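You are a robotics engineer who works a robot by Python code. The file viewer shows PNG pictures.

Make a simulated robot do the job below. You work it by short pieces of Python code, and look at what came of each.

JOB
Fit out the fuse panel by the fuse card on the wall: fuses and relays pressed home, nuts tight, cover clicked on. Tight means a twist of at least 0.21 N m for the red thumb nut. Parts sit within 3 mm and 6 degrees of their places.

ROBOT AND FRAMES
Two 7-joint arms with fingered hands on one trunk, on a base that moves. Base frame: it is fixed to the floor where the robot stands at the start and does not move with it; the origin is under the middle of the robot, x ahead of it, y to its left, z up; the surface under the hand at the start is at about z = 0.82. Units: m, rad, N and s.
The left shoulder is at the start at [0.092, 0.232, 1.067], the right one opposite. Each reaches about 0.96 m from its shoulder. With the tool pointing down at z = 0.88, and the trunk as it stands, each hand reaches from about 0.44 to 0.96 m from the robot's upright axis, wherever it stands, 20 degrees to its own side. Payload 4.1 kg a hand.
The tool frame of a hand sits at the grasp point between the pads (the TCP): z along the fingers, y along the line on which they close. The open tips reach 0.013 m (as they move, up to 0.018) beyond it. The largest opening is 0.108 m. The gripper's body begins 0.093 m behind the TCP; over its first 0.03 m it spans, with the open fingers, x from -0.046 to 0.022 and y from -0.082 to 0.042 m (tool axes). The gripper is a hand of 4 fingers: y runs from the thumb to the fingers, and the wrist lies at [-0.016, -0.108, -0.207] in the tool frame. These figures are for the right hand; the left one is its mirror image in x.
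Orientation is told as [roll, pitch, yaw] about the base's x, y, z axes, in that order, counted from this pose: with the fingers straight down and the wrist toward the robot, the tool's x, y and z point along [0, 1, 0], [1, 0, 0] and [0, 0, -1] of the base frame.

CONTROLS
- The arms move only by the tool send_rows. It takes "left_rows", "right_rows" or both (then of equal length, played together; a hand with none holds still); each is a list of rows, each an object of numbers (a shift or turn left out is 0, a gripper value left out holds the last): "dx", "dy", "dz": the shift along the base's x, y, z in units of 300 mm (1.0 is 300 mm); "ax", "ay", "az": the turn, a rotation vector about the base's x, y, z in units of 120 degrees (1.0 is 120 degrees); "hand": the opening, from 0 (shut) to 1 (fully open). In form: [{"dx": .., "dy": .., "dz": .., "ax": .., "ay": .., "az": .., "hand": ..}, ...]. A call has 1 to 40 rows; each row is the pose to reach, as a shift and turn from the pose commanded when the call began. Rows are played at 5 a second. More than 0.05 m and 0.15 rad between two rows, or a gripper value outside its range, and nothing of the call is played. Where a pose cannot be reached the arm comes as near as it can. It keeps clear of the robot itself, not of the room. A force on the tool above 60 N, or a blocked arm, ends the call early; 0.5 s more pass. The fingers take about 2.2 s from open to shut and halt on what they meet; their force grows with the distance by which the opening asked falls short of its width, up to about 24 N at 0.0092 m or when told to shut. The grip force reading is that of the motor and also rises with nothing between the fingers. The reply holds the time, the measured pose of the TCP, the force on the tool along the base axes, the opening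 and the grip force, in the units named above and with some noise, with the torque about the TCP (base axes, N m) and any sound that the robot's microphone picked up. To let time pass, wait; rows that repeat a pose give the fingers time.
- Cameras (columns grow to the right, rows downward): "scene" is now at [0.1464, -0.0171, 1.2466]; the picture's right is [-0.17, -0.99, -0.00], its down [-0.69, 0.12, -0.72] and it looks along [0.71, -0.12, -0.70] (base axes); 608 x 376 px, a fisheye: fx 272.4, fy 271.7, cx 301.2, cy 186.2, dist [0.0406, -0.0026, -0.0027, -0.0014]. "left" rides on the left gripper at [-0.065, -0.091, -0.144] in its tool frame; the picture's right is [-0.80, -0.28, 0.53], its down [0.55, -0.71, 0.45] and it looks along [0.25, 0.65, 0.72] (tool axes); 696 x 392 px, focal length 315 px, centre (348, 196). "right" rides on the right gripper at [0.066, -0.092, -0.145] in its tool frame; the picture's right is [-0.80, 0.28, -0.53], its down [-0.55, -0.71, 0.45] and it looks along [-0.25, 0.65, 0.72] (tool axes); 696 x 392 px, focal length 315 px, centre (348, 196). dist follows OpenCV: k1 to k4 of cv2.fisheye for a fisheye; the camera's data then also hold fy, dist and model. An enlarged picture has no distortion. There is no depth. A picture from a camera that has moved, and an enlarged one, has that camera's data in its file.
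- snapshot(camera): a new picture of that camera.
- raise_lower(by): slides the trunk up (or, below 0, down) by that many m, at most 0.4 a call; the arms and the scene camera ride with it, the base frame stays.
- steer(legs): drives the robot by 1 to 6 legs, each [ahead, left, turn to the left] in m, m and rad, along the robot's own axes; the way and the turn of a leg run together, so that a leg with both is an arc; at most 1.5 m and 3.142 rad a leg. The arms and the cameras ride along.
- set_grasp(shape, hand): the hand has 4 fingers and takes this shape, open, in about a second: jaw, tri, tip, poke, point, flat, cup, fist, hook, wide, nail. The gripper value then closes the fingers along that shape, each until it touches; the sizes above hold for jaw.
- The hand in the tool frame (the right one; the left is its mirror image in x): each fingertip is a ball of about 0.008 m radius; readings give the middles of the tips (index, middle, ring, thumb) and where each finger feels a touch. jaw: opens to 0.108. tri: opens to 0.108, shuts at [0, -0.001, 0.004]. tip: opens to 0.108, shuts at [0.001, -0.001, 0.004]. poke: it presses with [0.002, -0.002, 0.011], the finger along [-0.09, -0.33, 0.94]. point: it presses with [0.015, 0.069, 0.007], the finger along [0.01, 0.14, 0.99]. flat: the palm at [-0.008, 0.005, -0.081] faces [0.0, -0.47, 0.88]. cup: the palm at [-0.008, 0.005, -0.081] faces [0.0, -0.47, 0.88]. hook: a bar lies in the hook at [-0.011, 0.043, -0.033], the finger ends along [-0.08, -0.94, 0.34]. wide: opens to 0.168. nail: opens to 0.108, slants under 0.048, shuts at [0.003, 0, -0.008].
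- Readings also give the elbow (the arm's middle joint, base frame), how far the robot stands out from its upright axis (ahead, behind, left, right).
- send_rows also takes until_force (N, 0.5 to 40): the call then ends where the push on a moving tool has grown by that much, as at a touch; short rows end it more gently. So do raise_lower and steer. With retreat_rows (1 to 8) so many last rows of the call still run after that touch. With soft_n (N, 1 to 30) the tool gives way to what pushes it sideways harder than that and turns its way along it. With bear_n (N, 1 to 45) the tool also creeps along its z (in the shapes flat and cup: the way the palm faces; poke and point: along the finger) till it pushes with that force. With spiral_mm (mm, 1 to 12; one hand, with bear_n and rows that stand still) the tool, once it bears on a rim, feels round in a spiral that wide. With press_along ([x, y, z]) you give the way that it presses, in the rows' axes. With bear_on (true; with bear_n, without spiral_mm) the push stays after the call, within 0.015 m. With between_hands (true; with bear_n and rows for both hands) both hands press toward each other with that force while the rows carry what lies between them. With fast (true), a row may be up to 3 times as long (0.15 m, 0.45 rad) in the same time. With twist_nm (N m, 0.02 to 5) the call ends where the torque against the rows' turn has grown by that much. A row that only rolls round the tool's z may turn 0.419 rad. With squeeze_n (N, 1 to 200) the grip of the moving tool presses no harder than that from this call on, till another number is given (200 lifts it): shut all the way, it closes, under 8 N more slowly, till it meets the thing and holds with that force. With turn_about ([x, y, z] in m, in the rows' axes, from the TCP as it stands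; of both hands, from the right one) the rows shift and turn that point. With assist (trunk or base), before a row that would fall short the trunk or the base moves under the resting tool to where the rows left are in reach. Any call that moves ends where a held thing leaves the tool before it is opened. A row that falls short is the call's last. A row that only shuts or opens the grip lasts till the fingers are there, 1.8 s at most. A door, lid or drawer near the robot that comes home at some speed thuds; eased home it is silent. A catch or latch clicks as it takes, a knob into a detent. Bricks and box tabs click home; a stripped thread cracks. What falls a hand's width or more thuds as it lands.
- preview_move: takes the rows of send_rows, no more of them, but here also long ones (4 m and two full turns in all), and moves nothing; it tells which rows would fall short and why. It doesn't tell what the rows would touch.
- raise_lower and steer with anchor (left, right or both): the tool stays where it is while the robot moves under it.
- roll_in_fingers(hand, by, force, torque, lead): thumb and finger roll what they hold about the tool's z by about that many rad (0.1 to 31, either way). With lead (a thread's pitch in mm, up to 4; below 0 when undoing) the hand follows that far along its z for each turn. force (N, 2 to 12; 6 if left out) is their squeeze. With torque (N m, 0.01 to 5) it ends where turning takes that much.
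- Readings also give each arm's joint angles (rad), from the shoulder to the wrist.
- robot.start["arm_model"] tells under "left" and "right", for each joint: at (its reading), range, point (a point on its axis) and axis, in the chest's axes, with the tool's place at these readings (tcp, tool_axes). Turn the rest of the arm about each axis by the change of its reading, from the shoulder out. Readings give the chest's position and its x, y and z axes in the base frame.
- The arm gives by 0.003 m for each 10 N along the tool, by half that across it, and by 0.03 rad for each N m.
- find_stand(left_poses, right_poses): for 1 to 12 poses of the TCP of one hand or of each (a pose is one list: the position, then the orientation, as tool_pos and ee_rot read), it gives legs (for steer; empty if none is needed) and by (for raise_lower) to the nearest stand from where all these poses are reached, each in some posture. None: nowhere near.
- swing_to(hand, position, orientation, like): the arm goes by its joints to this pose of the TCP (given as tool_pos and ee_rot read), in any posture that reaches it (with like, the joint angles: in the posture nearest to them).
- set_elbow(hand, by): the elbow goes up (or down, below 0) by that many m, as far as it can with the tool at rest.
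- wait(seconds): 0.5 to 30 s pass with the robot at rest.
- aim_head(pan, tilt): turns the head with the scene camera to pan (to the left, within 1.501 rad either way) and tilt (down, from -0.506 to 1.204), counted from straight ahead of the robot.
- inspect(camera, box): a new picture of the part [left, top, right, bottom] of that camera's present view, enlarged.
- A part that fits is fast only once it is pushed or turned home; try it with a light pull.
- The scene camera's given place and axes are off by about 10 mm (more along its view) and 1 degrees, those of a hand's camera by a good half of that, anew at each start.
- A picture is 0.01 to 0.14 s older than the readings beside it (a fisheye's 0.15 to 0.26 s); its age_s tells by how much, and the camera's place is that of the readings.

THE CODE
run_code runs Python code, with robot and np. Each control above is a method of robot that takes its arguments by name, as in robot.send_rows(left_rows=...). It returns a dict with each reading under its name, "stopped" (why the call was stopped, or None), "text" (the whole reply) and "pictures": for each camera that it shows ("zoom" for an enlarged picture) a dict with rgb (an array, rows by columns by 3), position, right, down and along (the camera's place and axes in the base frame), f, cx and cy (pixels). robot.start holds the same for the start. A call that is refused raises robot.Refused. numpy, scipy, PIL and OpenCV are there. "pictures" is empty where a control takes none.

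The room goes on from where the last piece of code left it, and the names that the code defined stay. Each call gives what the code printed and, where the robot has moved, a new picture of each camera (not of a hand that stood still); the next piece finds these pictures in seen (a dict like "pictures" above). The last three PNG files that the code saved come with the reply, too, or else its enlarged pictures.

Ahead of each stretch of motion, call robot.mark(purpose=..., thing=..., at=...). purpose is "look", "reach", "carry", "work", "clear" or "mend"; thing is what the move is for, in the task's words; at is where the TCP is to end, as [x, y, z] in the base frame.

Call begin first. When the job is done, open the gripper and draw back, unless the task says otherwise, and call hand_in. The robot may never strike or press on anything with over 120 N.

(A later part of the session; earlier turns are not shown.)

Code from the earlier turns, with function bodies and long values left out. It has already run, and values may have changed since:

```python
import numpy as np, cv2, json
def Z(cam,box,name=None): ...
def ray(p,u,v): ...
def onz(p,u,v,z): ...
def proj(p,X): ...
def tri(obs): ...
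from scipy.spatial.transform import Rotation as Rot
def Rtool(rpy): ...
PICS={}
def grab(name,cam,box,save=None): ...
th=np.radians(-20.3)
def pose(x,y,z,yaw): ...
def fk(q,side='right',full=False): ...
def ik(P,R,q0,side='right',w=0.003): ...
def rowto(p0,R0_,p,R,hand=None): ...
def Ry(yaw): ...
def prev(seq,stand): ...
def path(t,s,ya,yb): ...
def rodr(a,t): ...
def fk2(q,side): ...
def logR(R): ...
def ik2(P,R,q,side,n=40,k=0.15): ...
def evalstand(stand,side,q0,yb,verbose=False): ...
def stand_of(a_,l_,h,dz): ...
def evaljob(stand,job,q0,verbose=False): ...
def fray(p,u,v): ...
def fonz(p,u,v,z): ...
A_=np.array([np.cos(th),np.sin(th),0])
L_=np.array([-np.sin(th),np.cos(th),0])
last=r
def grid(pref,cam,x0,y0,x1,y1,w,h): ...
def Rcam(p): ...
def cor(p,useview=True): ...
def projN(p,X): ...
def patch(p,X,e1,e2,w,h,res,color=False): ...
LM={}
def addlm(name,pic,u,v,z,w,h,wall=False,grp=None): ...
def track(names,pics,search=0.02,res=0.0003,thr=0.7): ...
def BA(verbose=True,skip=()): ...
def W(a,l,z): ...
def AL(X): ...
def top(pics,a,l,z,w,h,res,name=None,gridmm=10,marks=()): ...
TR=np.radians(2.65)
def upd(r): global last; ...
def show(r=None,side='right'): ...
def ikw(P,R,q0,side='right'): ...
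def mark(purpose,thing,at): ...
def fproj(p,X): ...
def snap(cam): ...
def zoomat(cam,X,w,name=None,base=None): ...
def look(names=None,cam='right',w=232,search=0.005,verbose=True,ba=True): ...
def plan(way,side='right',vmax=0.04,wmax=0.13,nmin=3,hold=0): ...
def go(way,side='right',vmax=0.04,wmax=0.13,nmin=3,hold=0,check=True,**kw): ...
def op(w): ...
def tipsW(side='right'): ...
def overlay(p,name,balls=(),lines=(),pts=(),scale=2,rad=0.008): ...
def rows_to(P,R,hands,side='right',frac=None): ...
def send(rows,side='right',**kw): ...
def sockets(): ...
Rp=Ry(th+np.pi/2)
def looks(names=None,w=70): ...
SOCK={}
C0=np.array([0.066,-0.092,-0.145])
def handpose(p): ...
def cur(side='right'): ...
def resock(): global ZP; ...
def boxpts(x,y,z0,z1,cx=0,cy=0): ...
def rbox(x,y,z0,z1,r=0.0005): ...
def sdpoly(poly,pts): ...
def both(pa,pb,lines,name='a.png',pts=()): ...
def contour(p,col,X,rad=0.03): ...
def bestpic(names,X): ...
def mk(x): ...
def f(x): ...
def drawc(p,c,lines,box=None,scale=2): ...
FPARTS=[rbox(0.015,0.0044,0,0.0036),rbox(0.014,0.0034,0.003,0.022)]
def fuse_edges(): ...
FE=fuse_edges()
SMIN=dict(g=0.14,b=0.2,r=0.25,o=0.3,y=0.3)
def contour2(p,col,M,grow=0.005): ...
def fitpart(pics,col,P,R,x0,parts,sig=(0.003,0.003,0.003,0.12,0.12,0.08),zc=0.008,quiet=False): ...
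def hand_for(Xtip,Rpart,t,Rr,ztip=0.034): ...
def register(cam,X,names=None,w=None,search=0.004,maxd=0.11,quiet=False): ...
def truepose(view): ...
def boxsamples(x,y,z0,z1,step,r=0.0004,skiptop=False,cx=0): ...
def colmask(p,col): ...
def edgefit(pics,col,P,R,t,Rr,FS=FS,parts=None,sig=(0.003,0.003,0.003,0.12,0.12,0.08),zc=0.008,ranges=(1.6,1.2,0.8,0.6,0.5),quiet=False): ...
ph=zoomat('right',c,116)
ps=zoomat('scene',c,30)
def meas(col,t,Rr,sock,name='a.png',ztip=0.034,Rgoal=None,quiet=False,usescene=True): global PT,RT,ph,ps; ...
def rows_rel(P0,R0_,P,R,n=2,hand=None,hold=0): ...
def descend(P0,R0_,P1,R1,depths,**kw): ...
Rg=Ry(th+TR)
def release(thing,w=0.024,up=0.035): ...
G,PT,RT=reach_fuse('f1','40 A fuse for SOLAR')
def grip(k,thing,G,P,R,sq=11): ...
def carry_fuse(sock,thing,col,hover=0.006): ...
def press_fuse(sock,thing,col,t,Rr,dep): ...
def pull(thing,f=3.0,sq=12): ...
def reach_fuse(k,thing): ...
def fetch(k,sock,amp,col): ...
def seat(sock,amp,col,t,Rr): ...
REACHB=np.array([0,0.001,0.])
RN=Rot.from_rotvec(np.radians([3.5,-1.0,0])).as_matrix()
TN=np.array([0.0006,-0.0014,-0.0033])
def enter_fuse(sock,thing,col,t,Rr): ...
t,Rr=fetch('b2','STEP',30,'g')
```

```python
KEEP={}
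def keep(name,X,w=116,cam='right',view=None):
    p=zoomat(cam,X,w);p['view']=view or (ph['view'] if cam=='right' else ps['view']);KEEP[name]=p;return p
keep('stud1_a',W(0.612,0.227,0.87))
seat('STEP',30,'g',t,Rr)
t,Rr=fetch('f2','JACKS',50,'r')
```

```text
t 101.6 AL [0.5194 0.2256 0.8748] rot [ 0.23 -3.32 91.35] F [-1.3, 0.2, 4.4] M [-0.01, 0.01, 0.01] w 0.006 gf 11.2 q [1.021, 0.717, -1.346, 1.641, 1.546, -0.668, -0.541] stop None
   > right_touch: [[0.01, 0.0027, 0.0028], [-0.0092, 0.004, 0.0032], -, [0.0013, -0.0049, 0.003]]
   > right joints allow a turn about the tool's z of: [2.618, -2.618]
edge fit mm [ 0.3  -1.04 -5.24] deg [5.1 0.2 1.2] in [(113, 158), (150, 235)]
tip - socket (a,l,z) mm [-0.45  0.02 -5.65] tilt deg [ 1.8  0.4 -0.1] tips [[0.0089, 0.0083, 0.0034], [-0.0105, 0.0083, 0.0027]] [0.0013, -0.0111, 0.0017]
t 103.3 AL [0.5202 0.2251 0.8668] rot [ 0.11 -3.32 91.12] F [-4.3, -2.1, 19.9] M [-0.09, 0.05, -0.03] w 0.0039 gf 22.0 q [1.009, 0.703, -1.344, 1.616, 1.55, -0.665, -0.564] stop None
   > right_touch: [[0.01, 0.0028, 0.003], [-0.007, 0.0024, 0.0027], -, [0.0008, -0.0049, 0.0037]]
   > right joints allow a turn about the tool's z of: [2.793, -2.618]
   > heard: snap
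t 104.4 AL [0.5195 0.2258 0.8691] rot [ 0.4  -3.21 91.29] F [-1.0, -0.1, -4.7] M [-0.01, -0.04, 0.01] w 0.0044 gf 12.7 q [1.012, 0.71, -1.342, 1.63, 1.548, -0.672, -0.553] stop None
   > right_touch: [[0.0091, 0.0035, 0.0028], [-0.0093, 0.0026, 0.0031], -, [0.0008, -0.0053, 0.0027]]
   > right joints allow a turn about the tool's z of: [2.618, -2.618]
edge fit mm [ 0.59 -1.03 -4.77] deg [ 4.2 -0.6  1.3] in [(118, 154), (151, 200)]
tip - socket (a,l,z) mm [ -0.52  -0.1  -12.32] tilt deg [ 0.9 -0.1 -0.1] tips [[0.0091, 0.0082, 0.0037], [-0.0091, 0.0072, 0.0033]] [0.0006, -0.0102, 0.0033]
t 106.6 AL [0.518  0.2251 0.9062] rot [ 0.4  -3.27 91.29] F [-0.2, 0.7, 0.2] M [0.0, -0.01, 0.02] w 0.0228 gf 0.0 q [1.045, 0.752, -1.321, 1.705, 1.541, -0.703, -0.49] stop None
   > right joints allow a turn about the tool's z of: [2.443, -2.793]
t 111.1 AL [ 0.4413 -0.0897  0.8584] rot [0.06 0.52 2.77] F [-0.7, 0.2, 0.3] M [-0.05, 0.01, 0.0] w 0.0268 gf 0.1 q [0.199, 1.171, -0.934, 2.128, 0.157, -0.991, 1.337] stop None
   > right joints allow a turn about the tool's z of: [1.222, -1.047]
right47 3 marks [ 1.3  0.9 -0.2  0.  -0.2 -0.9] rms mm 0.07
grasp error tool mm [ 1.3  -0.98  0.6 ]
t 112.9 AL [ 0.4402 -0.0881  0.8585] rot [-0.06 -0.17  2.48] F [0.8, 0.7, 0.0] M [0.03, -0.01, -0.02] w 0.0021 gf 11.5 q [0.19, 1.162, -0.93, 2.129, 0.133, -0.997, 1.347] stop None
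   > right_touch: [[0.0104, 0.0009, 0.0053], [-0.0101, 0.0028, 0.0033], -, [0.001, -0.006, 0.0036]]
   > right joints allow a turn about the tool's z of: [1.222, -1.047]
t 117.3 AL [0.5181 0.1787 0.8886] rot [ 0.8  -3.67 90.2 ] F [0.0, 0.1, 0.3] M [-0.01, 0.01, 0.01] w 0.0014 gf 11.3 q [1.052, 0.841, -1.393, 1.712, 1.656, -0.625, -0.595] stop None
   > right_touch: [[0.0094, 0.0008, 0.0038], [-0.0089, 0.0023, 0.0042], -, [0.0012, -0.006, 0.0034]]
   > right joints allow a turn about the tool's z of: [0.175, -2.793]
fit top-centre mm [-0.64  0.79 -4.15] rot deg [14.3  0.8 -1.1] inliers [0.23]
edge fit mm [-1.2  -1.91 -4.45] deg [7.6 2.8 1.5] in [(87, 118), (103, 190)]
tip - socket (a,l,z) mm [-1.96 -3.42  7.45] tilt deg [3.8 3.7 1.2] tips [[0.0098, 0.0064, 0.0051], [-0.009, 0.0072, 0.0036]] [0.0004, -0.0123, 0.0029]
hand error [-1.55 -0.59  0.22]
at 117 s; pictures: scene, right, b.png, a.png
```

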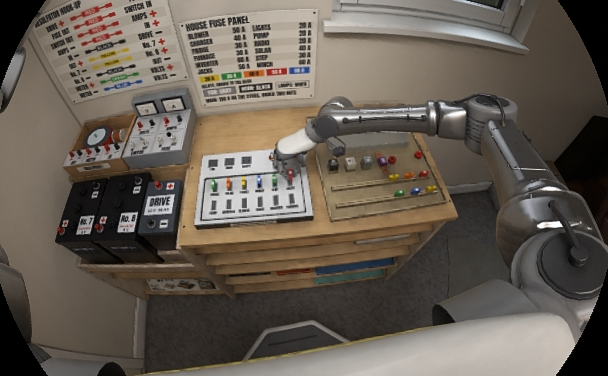

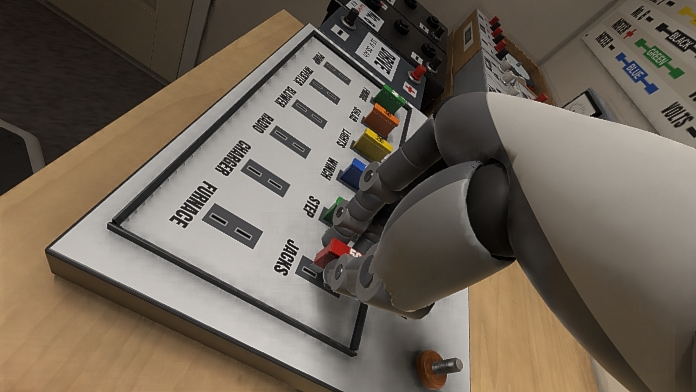

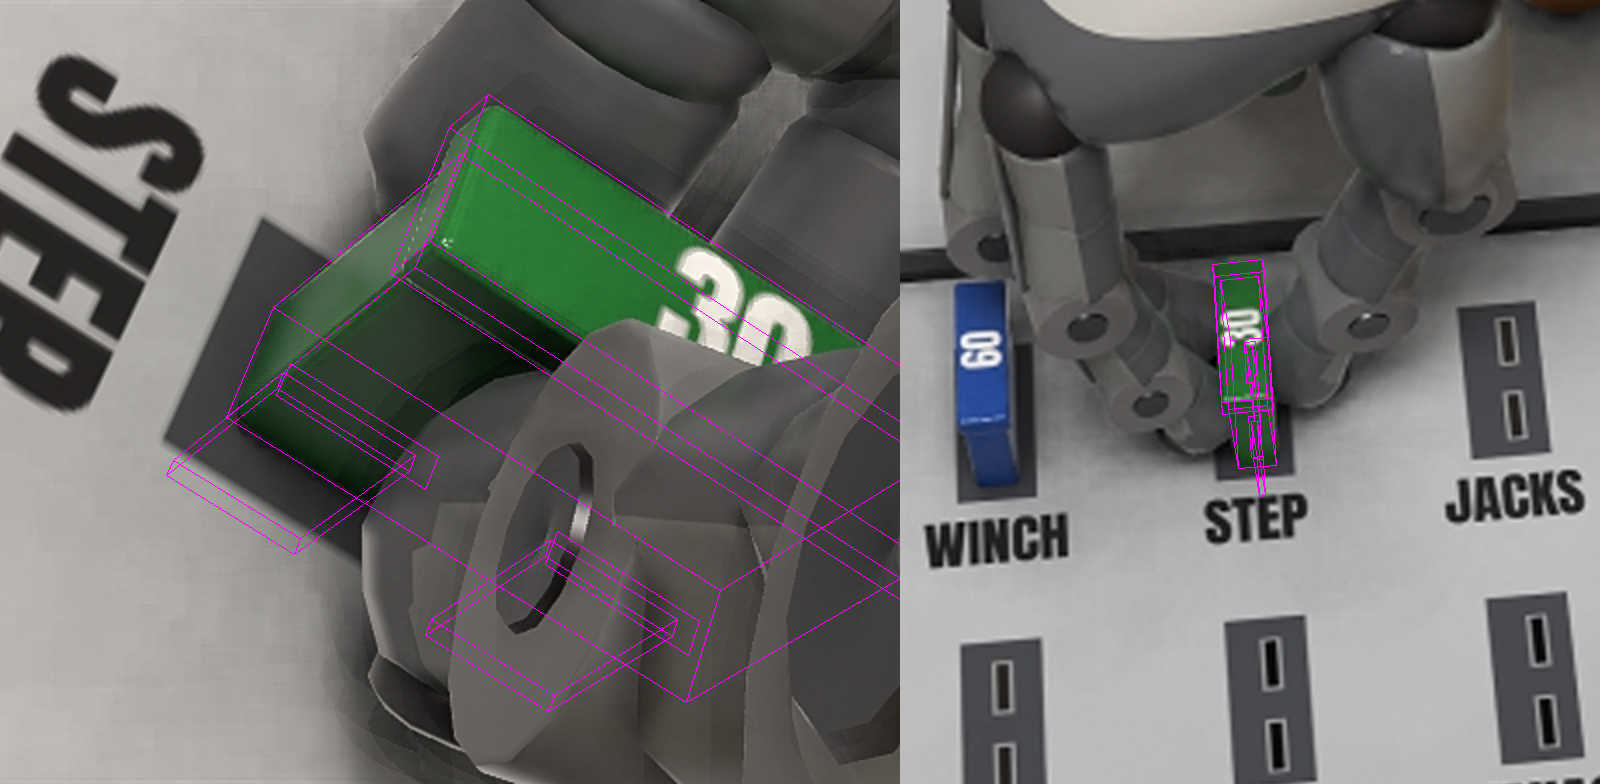

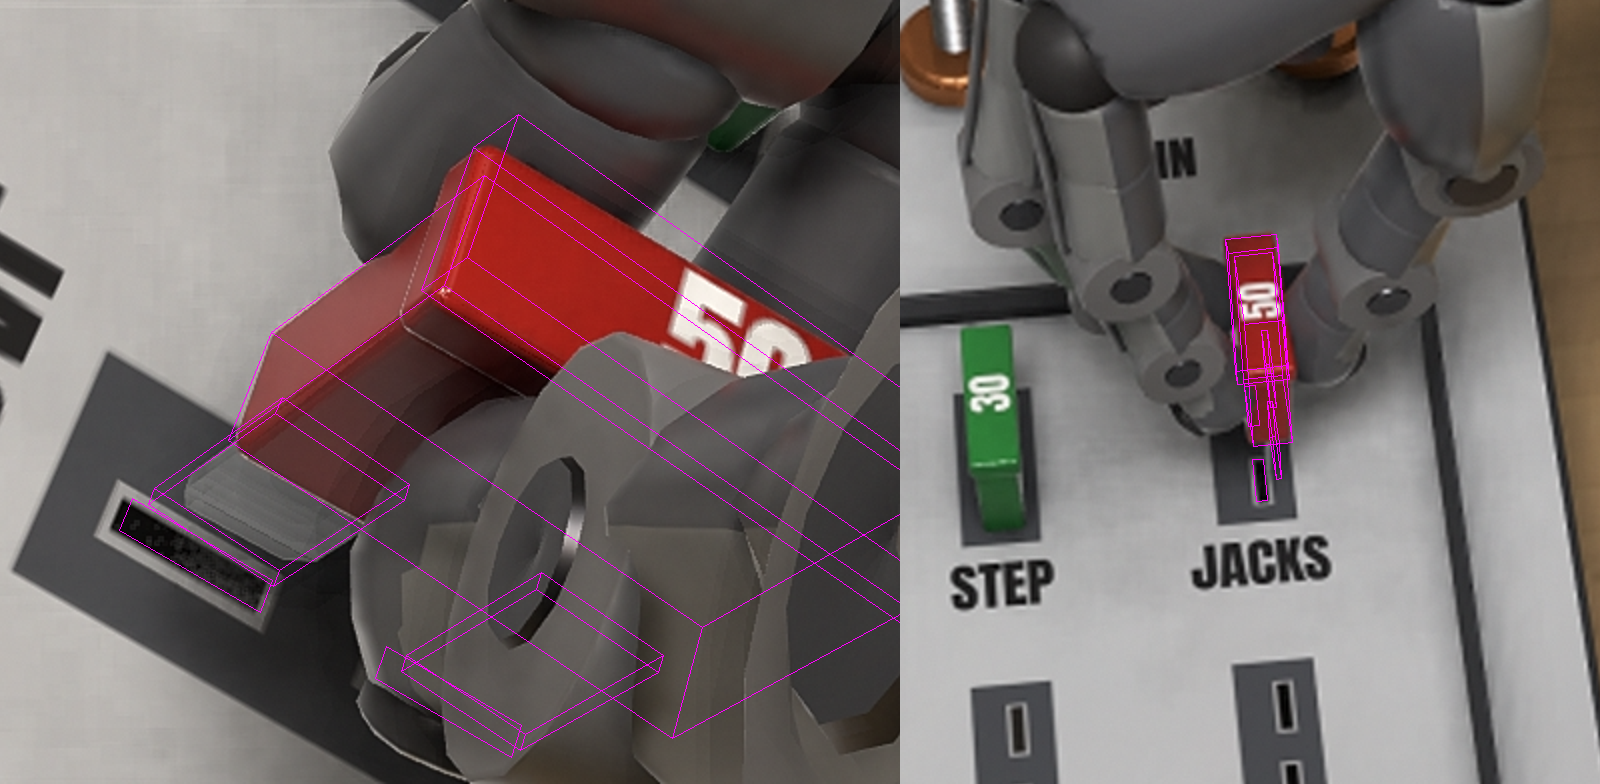

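```python
keep('stud2_a',W(0.612,0.16,0.87))
_edge_src=None
def score(pics,col,P,R,t,Rr):
    import io,contextlib,re
    b=io.StringIO()
    with contextlib.redirect_stdout(b): t,Rr=edgefit(pics,col,P,R,t,Rr,sig=(0.003,0.002,0.002,0.12,0.12,0.12))
    m=re.findall(r'\((\d+), (\d+)\)',b.getvalue());sc=sum(int(a)*w for (a,c),w in zip(m,(1.5,1)))
    return sc,t,Rr,b.getvalue().strip()
def meas(col,t,Rr,sock,name='a.png',ztip=0.034,Rgoal=None,quiet=False,usescene=True):
    global ph,ps,PT,RT
    Rgoal=Rp if Rgoal is None else Rgoal
    vh=register('right',sock,quiet=True);vs=register('scene',sock,quiet=True)
    P,R=truepose(vh);PT,RT=P,R;c=P+R@(t+Rr@[0.005,0,0.016])
    ph=zoomat('right',c,116);ph['view']=vh;ps=zoomat('scene',c,30);ps['view']=vs
    f=np.array(last['right_fingertips']);yaw=np.arctan2(f[0,1]-f[1,1],f[0,0]-f[1,0]);ym=((f[0,1]+f[1,1])/2+f[3,1])/2
    x0=np.array([0,ym-0.0005,t[2],0.06,-0.01,yaw])
    cands=[(t,Rr),(np.array([0.0003,ym,t[2]]),Rot.from_rotvec(x0[3:]).as_matrix())]
    keepS=SMIN[col]
    for s in (keepS,keepS+0.15):
        SMIN[col]=s;cands.append(fitpart([ph],col,P,R,x0,FPARTS,sig=(0.003,0.001,0.0015,0.06,0.06,0.08),quiet=True)[:2])
    SMIN[col]=keepS
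    res=sorted([score([ph,ps],col,P,R,*c_) for c_ in cands],key=lambda x:-x[0])
    sc,t,Rr,txt=res[0];print(txt,[r[0] for r in res])
    tip=P+R@(t+Rr@[0,0,ztip]);e=Rot.from_matrix(Rgoal.T@R@Rr).as_rotvec()
    print('tip - socket (a,l,z) mm',np.round(AL(tip-sock)*1000,2),'tilt deg',np.round(np.degrees(e),1),'finger yaw',round(np.degrees(yaw),1))
    sl=[[sock+A_*(c0+a*0.0045)+L_*b*0.001 for a,b in((1,1),(1,-1),(-1,-1),(-1,1),(1,1))] for c0 in(0.0082,-0.0082)]
    both(ph,ps,list((FE@Rr.T+t)@R.T+P)+sl,name)
    return t,Rr
def slotcentres(p,S,offs,half=(0.007,0.003)):
    out=[]
    for o in offs:
        I,ok=patch(cor(p),S+W(*o,0),-L_,-A_,half[1],half[0],0.0001)
        if not ok.all(): out.append(None);continue
        I=I.astype(float);m=(I>(np.median(I)+np.percentile(I,95))/2).astype(np.uint8)
        cs,_=cv2.findContours(m,cv2.RETR_EXTERNAL,cv2.CHAIN_APPROX_NONE);x,y,w,h=cv2.boundingRect(max(cs,key=cv2.contourArea))
        out.append(np.round([-(y+h/2-I.shape[0]/2)*0.1,-(x+w/2-I.shape[1]/2)*0.1,h*0.1,w*0.1],2))
    return out
for k in ('FURNACE','CHARGER','RADIO','BLOWER'):
    p=zoomat('right',SOCK[k],150);p['view']=ph['view'];print(k,slotcentres(p,SOCK[k],[(0.0082,0),(-0.0082,0)]))
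for k in SOCK:
    print(k,[slotcentres(PICS[bestpic([n for n in PICS if n.startswith(pre)],SOCK[k])],SOCK[k],[(0.0082,0),(-0.0082,0)]) for pre in('S2p_',)])
t,Rr=meas('r',TN,RN,SOCK['JACKS'])
```

```text
FURNACE [array([-0.4 , -0.15, 10.7 ,  3.6 ]), array([-0.4 , -0.15, 10.7 ,  3.6 ])]
CHARGER [array([-0.3 ,  0.05, 10.7 ,  3.6 ]), array([-0.4 ,  0.05, 10.7 ,  3.6 ])]
RADIO [array([-0.2 ,  0.25, 10.7 ,  3.6 ]), array([-0.3 ,  0.25, 10.7 ,  3.6 ])]
BLOWER [array([-0.1,  0.4, 10.7,  3.7]), array([-0.2,  0.4, 10.7,  3.7])]
FRIDGE [[array([-0. , -0.2, 11.1,  3.9]), array([-0.05, -0.2 , 11.  ,  3.9 ])]]
SOLAR [[array([-0.05, -0.3 , 11.  ,  3.9 ]), array([-0.15, -0.25, 11.  ,  4.  ])]]
LIGHTS [[array([-0.3, -0.3, 10.9,  3.9]), array([-0.3 , -0.35, 10.9 ,  3.8 ])]]
WINCH [[array([-0.15, -0.25, 11.  ,  3.8 ]), array([-0.05, -0.15, 10.8 ,  3.8 ])]]
STEP [[array([-0.15, -0.2 , 11.  ,  3.9 ]), array([-0.3 , -0.25, 10.9 ,  4.  ])]]
JACKS [[array([-0.2, -0.3, 10.9,  3.9]), array([-0.35, -0.3 , 11.  ,  3.9 ])]]
PUMP [[array([-0. , -0.1, 10.9,  3.9]), array([-0.05, -0.1 , 11.  ,  3.9 ])]]
INVERTER [[array([-0.05, -0.2 , 11.  ,  3.9 ]), array([-0.05, -0.2 , 11.  ,  3.9 ])]]
BLOWER [[array([-0.1 , -0.25, 11.1 ,  4.  ]), array([-0.15, -0.25, 11.  ,  3.8 ])]]
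RADIO [[array([-0.05, -0.15, 11.  ,  3.8 ]), array([-0.15, -0.2 , 11.  ,  3.9 ])]]
CHARGER [[array([-0.15, -0.2 , 11.  ,  3.9 ]), array([-0.15, -0.2 , 11.  ,  3.9 ])]]
FURNACE [[array([-0.2 , -0.25, 10.9 ,  3.8 ]), array([-0.2, -0.3, 11.1,  3.9])]]
edge fit mm [-0.43 -2.63 -4.22] deg [ 2.8 -0.2 -1.7] in [(111, 150), (127, 205)] [293.5, 292.5, 292.5, 197.0]
tip - socket (a,l,z) mm [-0.9  -1.25  7.04] tilt deg [-1.1  0.6 -1.9] finger yaw -2.4
at 117 s; pictures: a.png
```

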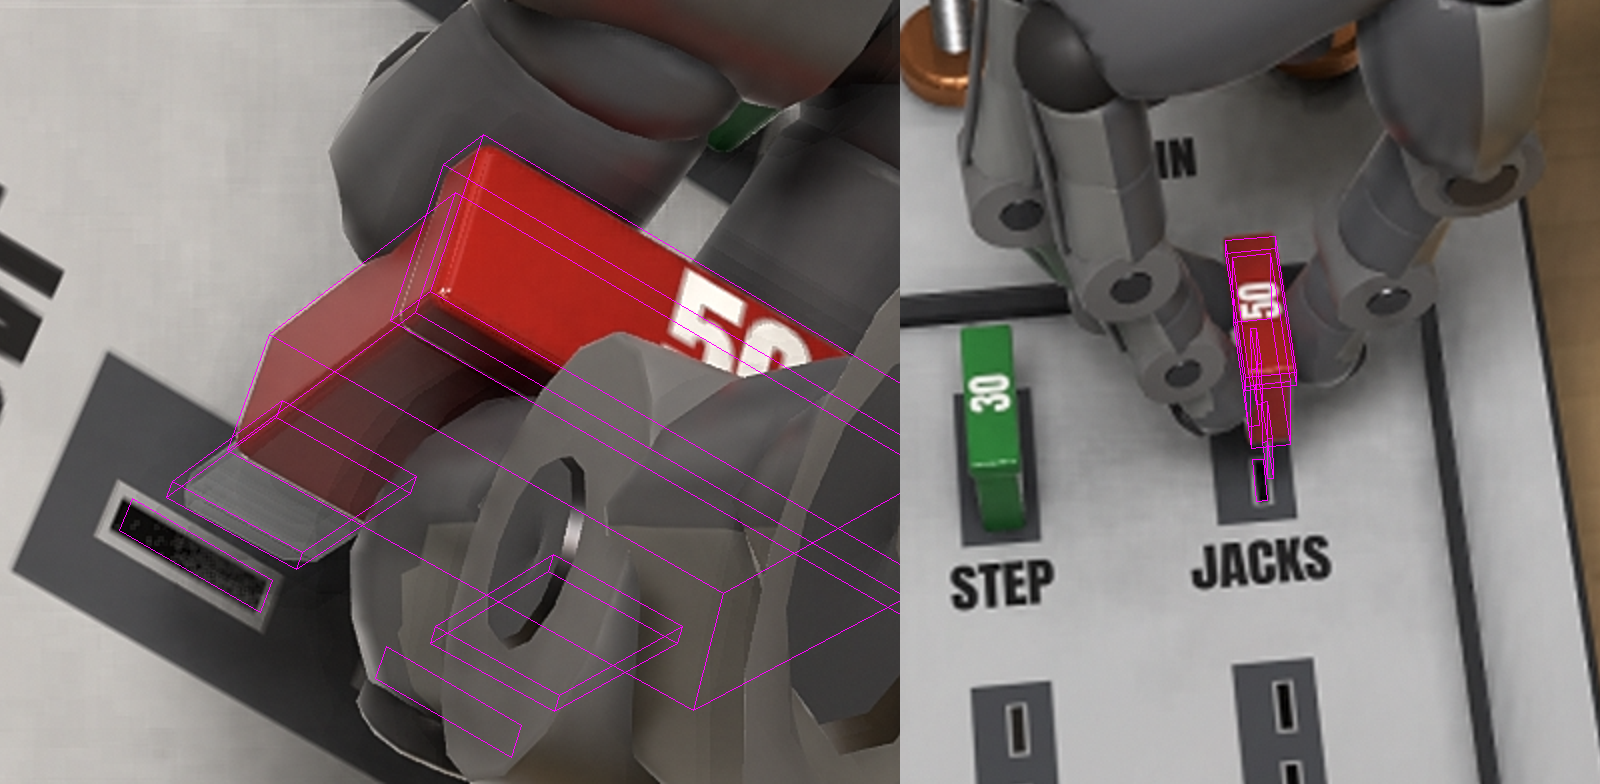

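```python
for row in (['FRIDGE','SOLAR','LIGHTS','WINCH','STEP','JACKS'],['PUMP','INVERTER','BLOWER','RADIO','CHARGER','FURNACE']):
    for i,k in enumerate(row): SOCK[k]=SOCK[k]-0.00006*i*A_
def seat(sock,amp,col,t,Rr):
    t,Rr,dep=enter_fuse(sock,f'{amp} A fuse into {sock}',col,t,Rr)
    if dep>-0.003: raise RuntimeError('not entered')
    if not press_fuse(sock,f'{amp} A fuse into {sock}',col,t,Rr,dep): raise RuntimeError('no snap')
    pull(f'{amp} A fuse in {sock}');t,Rr=meas(col,t,Rr,SOCK[sock],quiet=True,name='b.png')
    dep=(PT+RT@(t+Rr@[0,0,0.034])-SOCK[sock])[2]
    if dep>-0.0108: raise RuntimeError('not flush')
    release(f'{amp} A fuse in {sock}',w=0.02)
seat('JACKS',50,'r',t,Rr)
TN=np.array([0.0002,-0.0016,-0.004])
t,Rr=fetch('b3','PUMP',20,'y')
```

```text
t 119.2 AL [0.5182 0.1799 0.8762] rot [ 0.11 -2.29 88.37] F [-0.5, 0.5, -2.1] M [0.02, -0.01, 0.01] w 0.0019 gf 10.6 q [1.049, 0.827, -1.426, 1.714, 1.562, -0.595, -0.503] stop stopped in row 6 (right hand): the force on the tool changed by as much as was asked; the commanded pose now lies on the row's line, as far along as the tool got
   > right_touch: [[0.0087, 0.0004, 0.0039], [-0.0102, 0.002, 0.0035], -, [0.0004, -0.0058, 0.0022]]
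   > right joints allow a turn about the tool's z of: [2.443, -2.793]
   > stopped in row 6 (right hand): the force on the tool changed by as much as was asked; the commanded pose now lies on the row's line, as far along as the tool got
edge fit mm [-0.6  -3.03 -4.46] deg [ 2.2  0.8 -1.9] in [(134, 151), (170, 203)] [371.0, 371.0, 370.5, 369.5]
tip - socket (a,l,z) mm [-0.26 -0.41 -5.26] tilt deg [-0.2  1.  -0.3] finger yaw -4.2
t 121.1 AL [0.5186 0.1804 0.8686] rot [ 0.17 -2.64 88.2 ] F [-2.9, -1.7, 13.8] M [-0.03, 0.05, -0.02] w 0.0007 gf 22.3 q [1.033, 0.812, -1.422, 1.688, 1.566, -0.588, -0.522] stop None
   > right_touch: [[0.0088, 0.0009, 0.0043], [-0.0103, 0.0015, 0.0033], -, [0.0012, -0.0074, 0.0025]]
   > right joints allow a turn about the tool's z of: [0.0, -2.793]
   > heard: snap
t 122.2 AL [0.5185 0.1803 0.8698] rot [ 0.46 -2.52 88.2 ] F [0.5, 0.5, -2.5] M [0.03, -0.03, -0.01] w 0.0006 gf 12.4 q [1.035, 0.819, -1.421, 1.7, 1.564, -0.592, -0.515] stop None
   > right_touch: [[0.0091, 0.0008, 0.0039], [-0.0082, 0.0015, 0.004], -, [0.0013, -0.0063, 0.003]]
   > right joints allow a turn about the tool's z of: [2.443, -2.793]
edge fit mm [-0.11 -3.03 -4.59] deg [ 2.5 -0.5 -2. ] in [(114, 151), (159, 202)] [330.0, 328.5, 327.5, 327.5]
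tip - socket (a,l,z) mm [ -0.32  -0.28 -12.02] tilt deg [-0.  -0.1 -0.3] finger yaw -3.8
t 123.7 AL [0.5166 0.1802 0.9064] rot [ 0.46 -2.52 88.2 ] F [-0.5, 0.6, 0.0] M [0.02, 0.01, -0.02] w 0.0214 gf 0.0 q [1.072, 0.864, -1.4, 1.773, 1.56, -0.627, -0.457] stop None
   > right joints allow a turn about the tool's z of: [2.269, -2.793]
t 127.6 AL [ 0.5032 -0.1414  0.8569] rot [-0.23  0.11  2.77] F [-0.1, -0.7, 1.1] M [-0.01, 0.01, 0.02] w 0.0275 gf 0.1 q [0.311, 1.222, -0.963, 1.932, 0.295, -0.805, 1.269] stop None
   > right joints allow a turn about the tool's z of: [2.094, -0.698]
right56 3 marks [-1.7  0.9 -1.  -0.6 -0.1  0.5] rms mm 0.04
grasp error tool mm [ 0.16 -1.48 -1.36]
t 129.2 AL [ 0.5028 -0.1425  0.858 ] rot [0.4  0.   2.82] F [-0.3, -0.1, 0.3] M [0.0, -0.01, 0.02] w 0.0043 gf 10.9 q [0.305, 1.225, -0.96, 1.936, 0.298, -0.796, 1.272] stop None
   > right_touch: [[0.0084, 0.0042, 0.003], [-0.0082, 0.0039, 0.0032], -, [0.0006, -0.0043, 0.0028]]
   > right joints allow a turn about the tool's z of: [2.094, -0.698]
t 134.6 AL [0.4542 0.4089 0.8874] rot [ 1.03 -3.32 89.91] F [0.7, 0.2, -0.1] M [0.03, 0.01, 0.03] w 0.0031 gf 11.3 q [1.124, 0.384, -1.463, 1.587, 1.169, -0.637, 0.0] stop None
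   > right_touch: [[0.0088, 0.0059, 0.0037], [-0.0087, 0.0029, 0.0031], -, [0.0, -0.0034, 0.0033]]
   > right joints allow a turn about the tool's z of: [2.269, -1.396]
edge fit mm [-0.44  0.83 -2.96] deg [ 4.4 -0.8  3.4] in [(112, 143), (115, 162)] [283.0, 281.0, 281.0, 281.0]
tip - socket (a,l,z) mm [0.39 1.48 5.08] tilt deg [1.  0.3 3.7] finger yaw -0.6
hand error [-0.04 -0.41 -0.02]
at 135 s; pictures: scene, right, b.png, a.png
```

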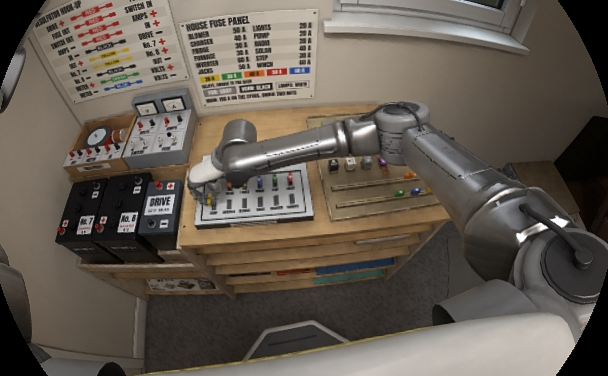

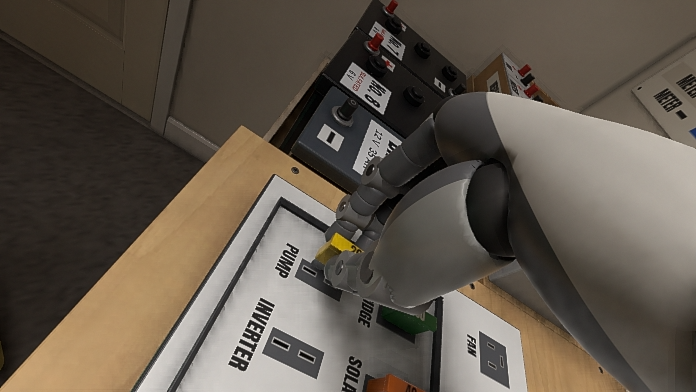

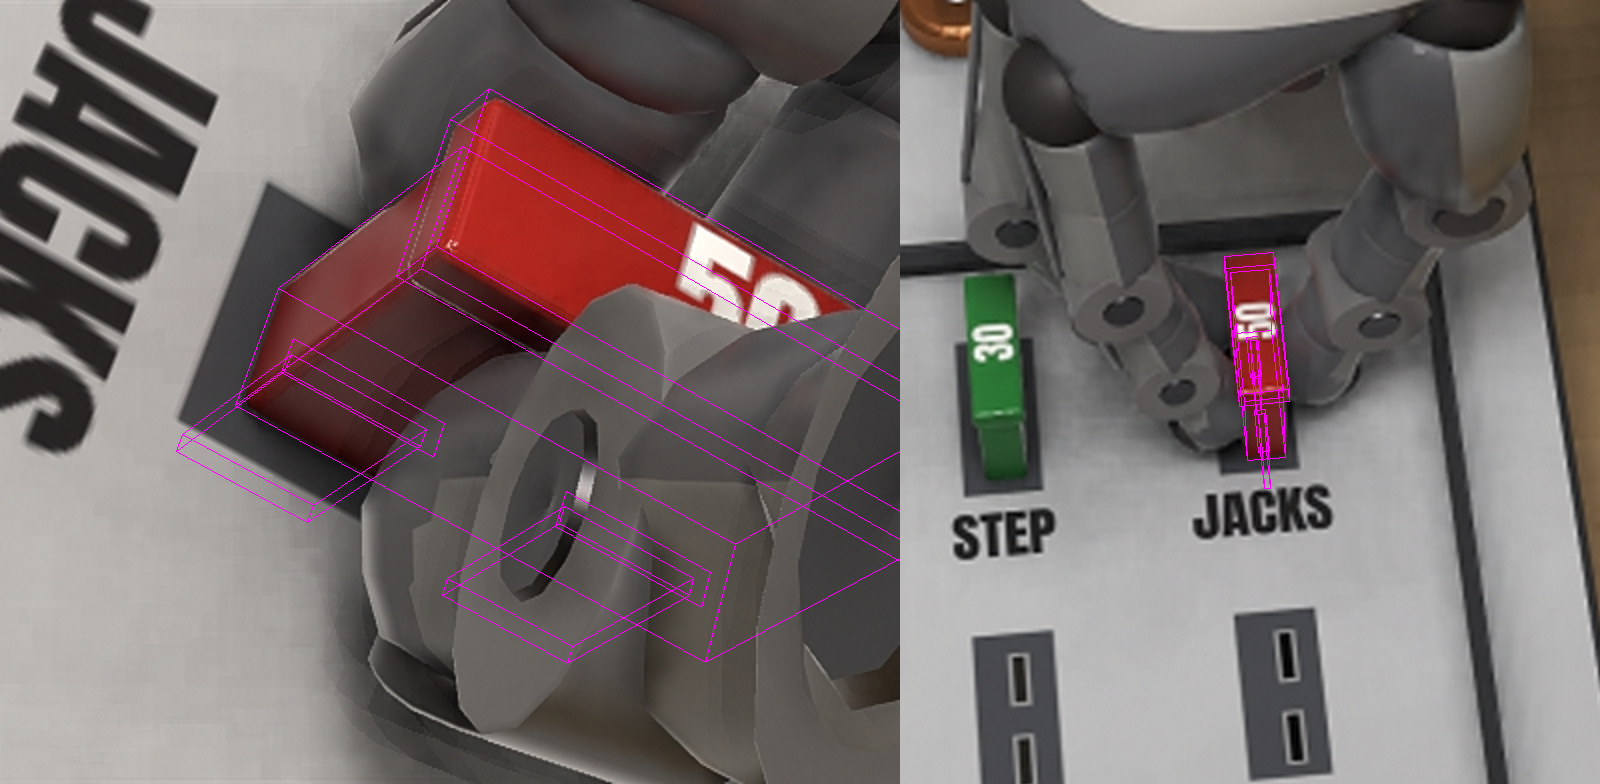

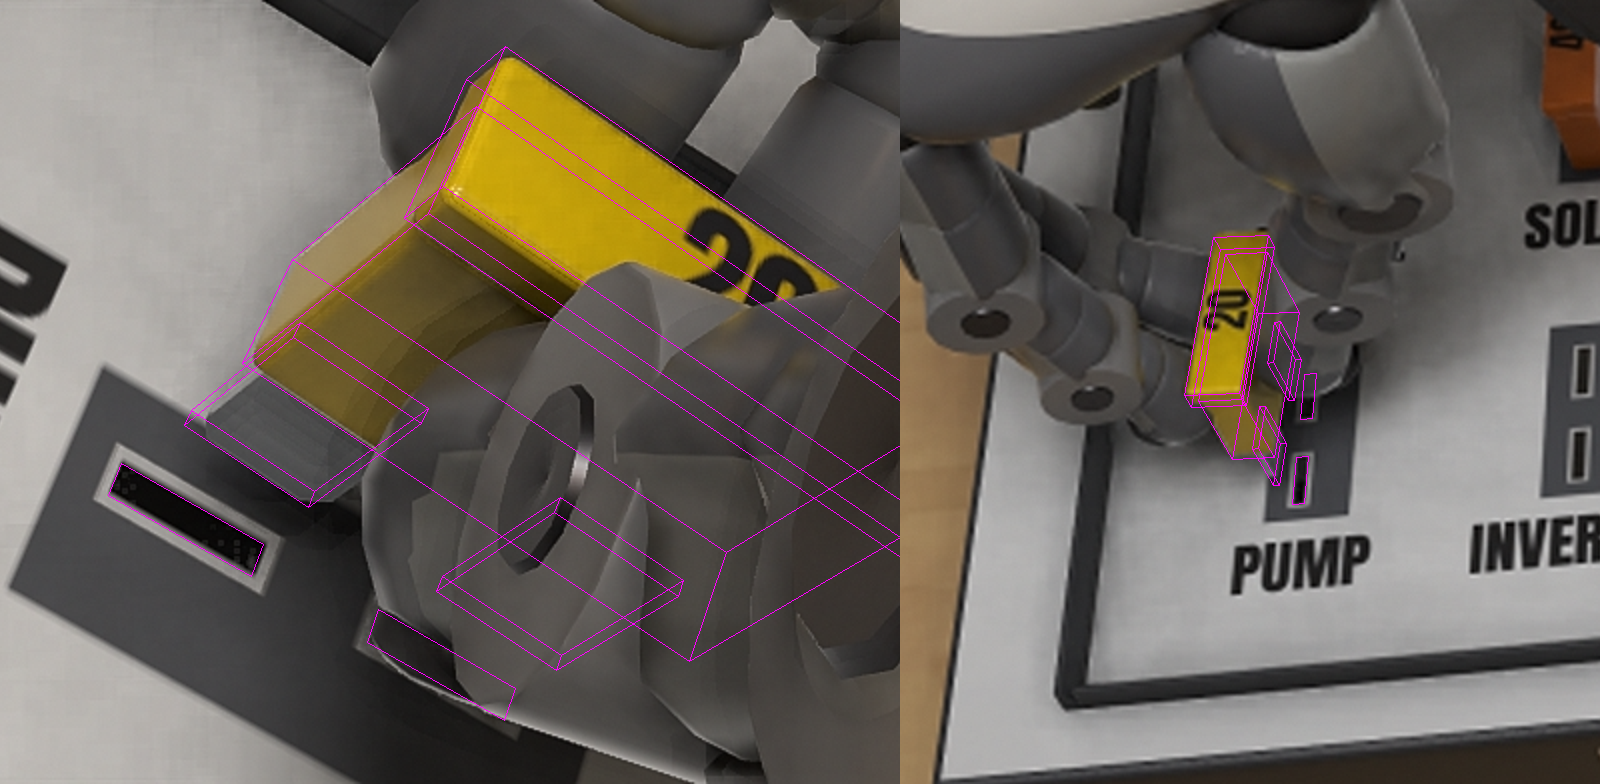

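```python
seat('PUMP',20,'y',t,Rr)
t,Rr=fetch('f4','INVERTER',60,'b')
```

```text
t 136.5 AL [0.4544 0.4073 0.8752] rot [ 0.74 -4.58 93.29] F [-0.5, 0.2, 1.8] M [0.0, 0.0, 0.02] w 0.0032 gf 11.4 q [1.122, 0.377, -1.473, 1.55, 1.272, -0.6, -0.148] stop None
   > right_touch: [[0.0084, 0.0035, 0.0041], [-0.0089, 0.0028, 0.0026], -, [0.0016, -0.0042, 0.0029]]
   > right joints allow a turn about the tool's z of: [2.094, -1.396]
edge fit mm [ 0.13 -0.1  -4.65] deg [ 4.3 -1.6  2.9] in [(114, 153), (121, 161)] [292.0, 291.0, 291.0, 291.0]
tip - socket (a,l,z) mm [-0.45 -0.15 -4.96] tilt deg [-0.2 -0.5 -0.3] finger yaw -0.6
t 138.2 AL [0.4539 0.4077 0.8679] rot [ 0.69 -4.64 93.35] F [-0.9, -4.0, 20.1] M [-0.04, 0.04, 0.0] w 0.0043 gf 21.7 q [1.11, 0.363, -1.475, 1.52, 1.281, -0.588, -0.176] stop None
   > right_touch: [[0.0098, 0.0044, 0.0039], [-0.0109, 0.0031, 0.0031], -, [0.001, -0.0043, 0.0032]]
   > right joints allow a turn about the tool's z of: [2.094, -1.222]
   > heard: snap
t 139.3 AL [0.4532 0.4062 0.8701] rot [ 0.97 -4.41 93.35] F [1.0, 0.8, -6.4] M [0.03, -0.03, 0.0] w 0.0028 gf 12.7 q [1.114, 0.372, -1.473, 1.538, 1.272, -0.599, -0.161] stop None
   > right_touch: [[0.0105, 0.0051, 0.0034], [-0.0102, 0.0035, 0.0042], -, [0.0012, -0.0043, 0.0028]]
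   > right joints allow a turn about the tool's z of: [2.094, -1.396]
edge fit mm [-0.03  0.07 -3.83] deg [ 3.8 -0.5  3. ] in [(114, 155), (129, 162)] [300.0, 297.0, 294.0, 294.0]
tip - socket (a,l,z) mm [ -0.42   0.26 -12.07] tilt deg [-0.8  0.4 -0.4] finger yaw 2.9
t 140.8 AL [0.453  0.4075 0.9073] rot [ 0.92 -4.53 93.24] F [-0.7, -0.6, -0.2] M [-0.03, 0.01, 0.0] w 0.0209 gf 0.0 q [1.162, 0.41, -1.459, 1.616, 1.272, -0.627, -0.096] stop None
   > right joints allow a turn about the tool's z of: [2.269, -1.571]
t 145.9 AL [ 0.4442 -0.1997  0.8584] rot [-0.06  0.29  3.17] F [0.3, 0.0, 1.2] M [0.02, -0.03, 0.0] w 0.0271 gf 0.0 q [0.124, 1.393, -0.915, 2.002, 0.194, -0.649, 1.374] stop None
   > right joints allow a turn about the tool's z of: [2.094, -0.698]
right63 2 marks [ 0.5  0.9 -0.5 -0.3  0.  -0.3] rms mm 0.03
grasp error tool mm [-0.97  0.64  1.5 ]
t 147.6 AL [ 0.4455 -0.1994  0.8578] rot [ 0.   -0.17  2.6 ] F [0.3, -0.2, 0.8] M [-0.02, 0.0, -0.01] w 0.0016 gf 10.9 q [0.113, 1.386, -0.906, 1.995, 0.178, -0.651, 1.386] stop None
   > right_touch: [[0.0102, 0.0015, 0.0057], [-0.0091, 0.0011, 0.0049], -, [0.0004, -0.0057, 0.0024]]
   > right joints allow a turn about the tool's z of: [2.094, -5.76]
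t 153.0 AL [0.4552 0.3618 0.8861] rot [ 0.97 -3.44 89.86] F [-0.6, -0.1, 0.3] M [0.01, -0.02, -0.02] w 0.0017 gf 11.1 q [1.129, 0.501, -1.513, 1.688, 1.176, -0.583, 0.007] stop None
   > right_touch: [[0.01, 0.0029, 0.0043], [-0.0085, 0.0009, 0.0042], -, [-0.0002, -0.0058, 0.0031]]
   > right joints allow a turn about the tool's z of: [2.269, -2.793]
edge fit mm [-0.64 -0.23 -1.45] deg [3.5 1.1 3.7] in [(108, 148), (97, 135)] [259.0, 257.5, 256.5, 256.0]
tip - socket (a,l,z) mm [0.09 0.36 2.75] tilt deg [0.  2.1 3.9] finger yaw 1.9
hand error [ 0.52 -1.19 -0.8 ]
at 153 s; pictures: scene, right, b.png, a.png
```

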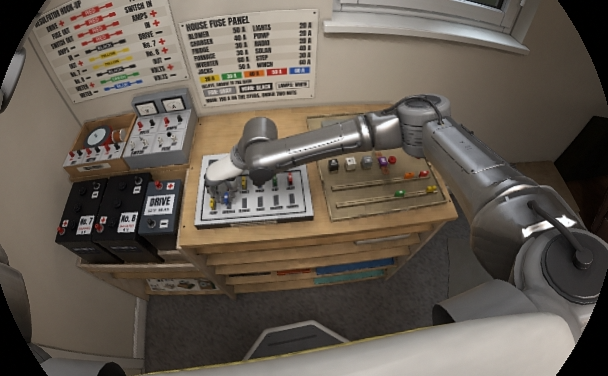

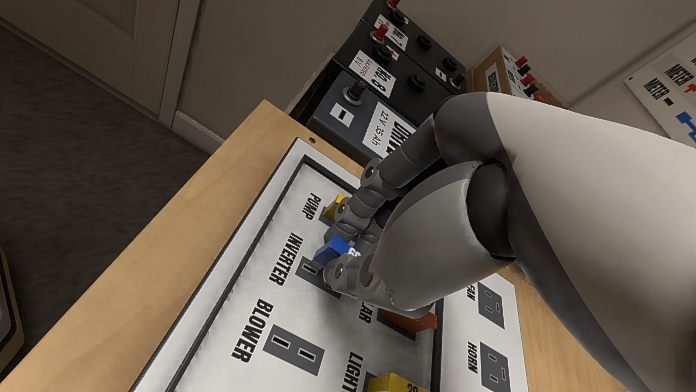

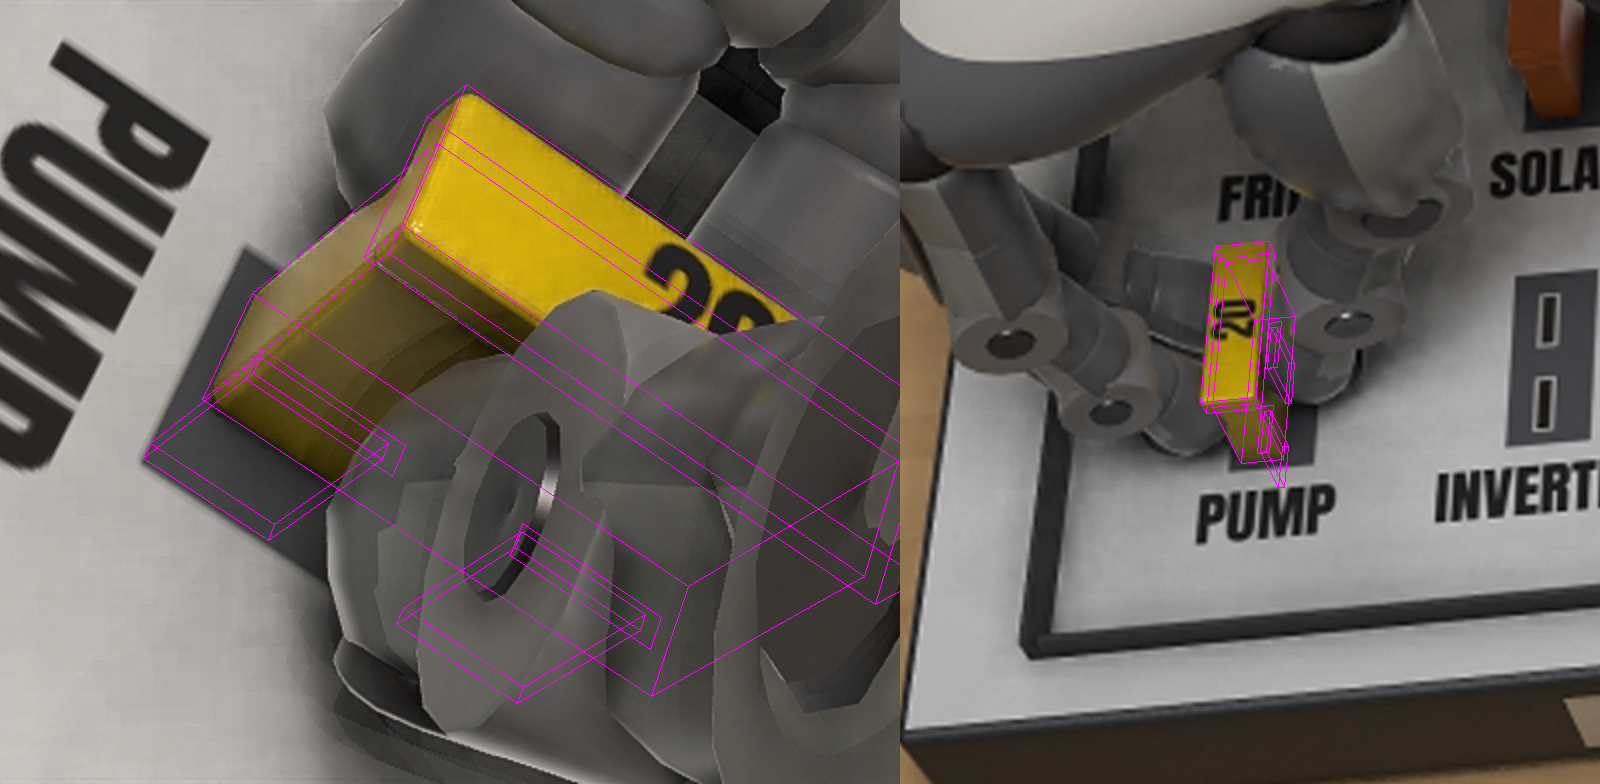

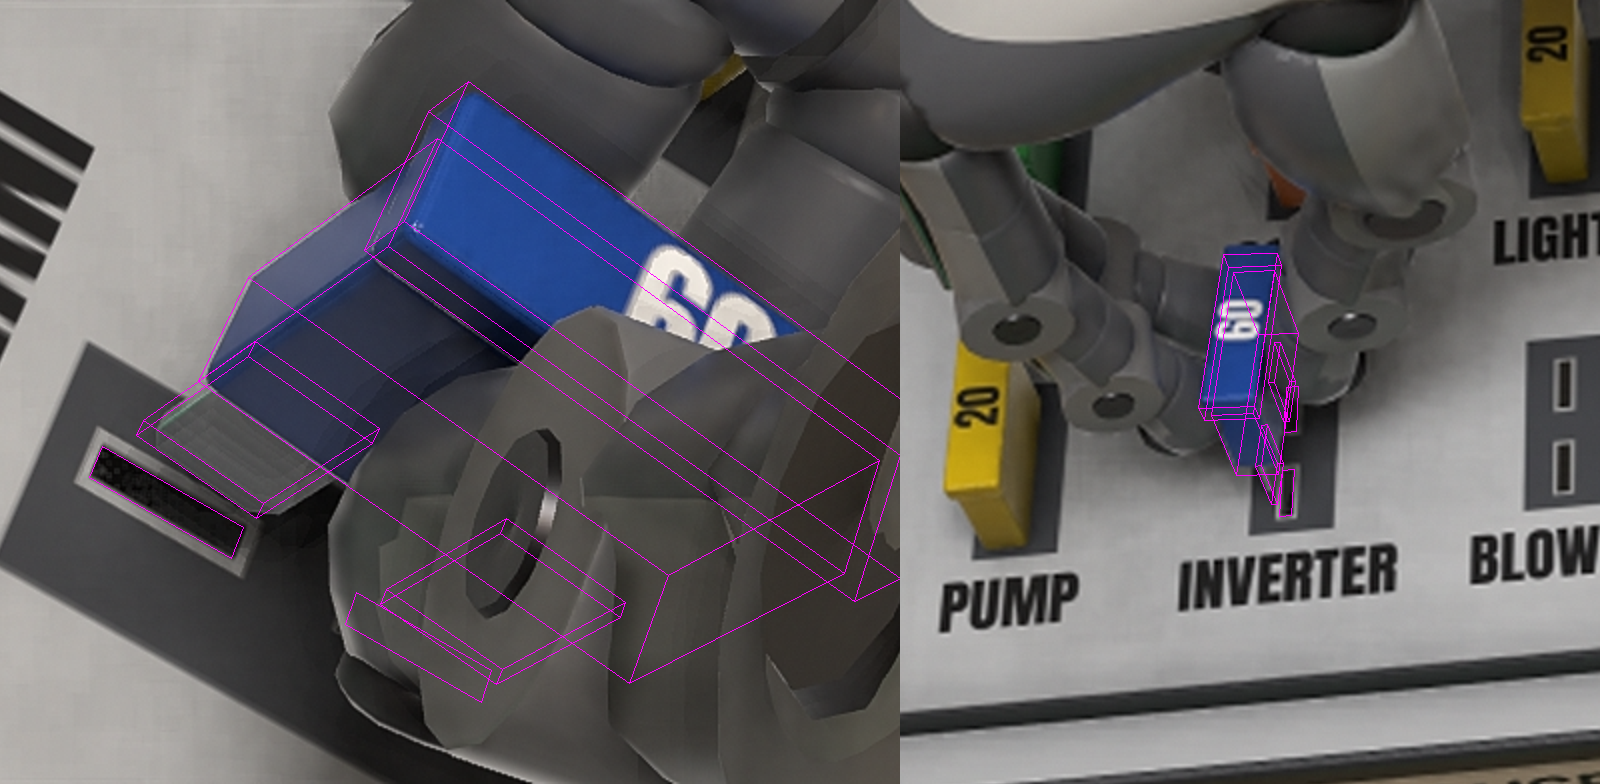

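```python
rayt=-C0/np.linalg.norm(C0)
for d in (-0.003,-0.002,-0.001,0,0.001):
    sc,t_,R_,txt=score([ph,ps],'b',PT,RT,t+d*rayt,Rr);print(d,sc,txt,np.round(AL(PT+RT@(t_+R_@[0,0,0.034])-SOCK['INVERTER'])*1000,2))
    if d==-0.002: both(ph,ps,(FE@R_.T+t_)@RT.T+PT)
print(last['right_fingertips'])
```

```text
-0.003 255.0 edge fit mm [-0.63 -0.24 -1.47] deg [3.5 1.  3.7] in [(108, 148), (93, 136)] [0.09 0.34 2.77]
-0.002 256.0 edge fit mm [-0.64 -0.21 -1.44] deg [3.5 1.1 3.7] in [(108, 148), (94, 134)] [0.09 0.35 2.74]
-0.001 257.5 edge fit mm [-0.66 -0.19 -1.39] deg [3.5 1.1 3.7] in [(109, 149), (94, 135)] [0.1  0.37 2.7 ]
0 258.5 edge fit mm [-0.67 -0.17 -1.36] deg [3.5 1.1 3.7] in [(109, 149), (95, 136)] [0.1  0.39 2.66]
0.001 259.5 edge fit mm [-0.68 -0.16 -1.34] deg [3.6 1.1 3.7] in [(109, 149), (96, 136)] [0.1  0.4  2.65]
[[0.0093, 0.0084, 0.0044], [-0.0088, 0.0078, 0.005], [-0.0267, -0.0046, -0.0709], [0.0012, -0.0109, 0.0027]]
at 153 s; pictures: a.png
```

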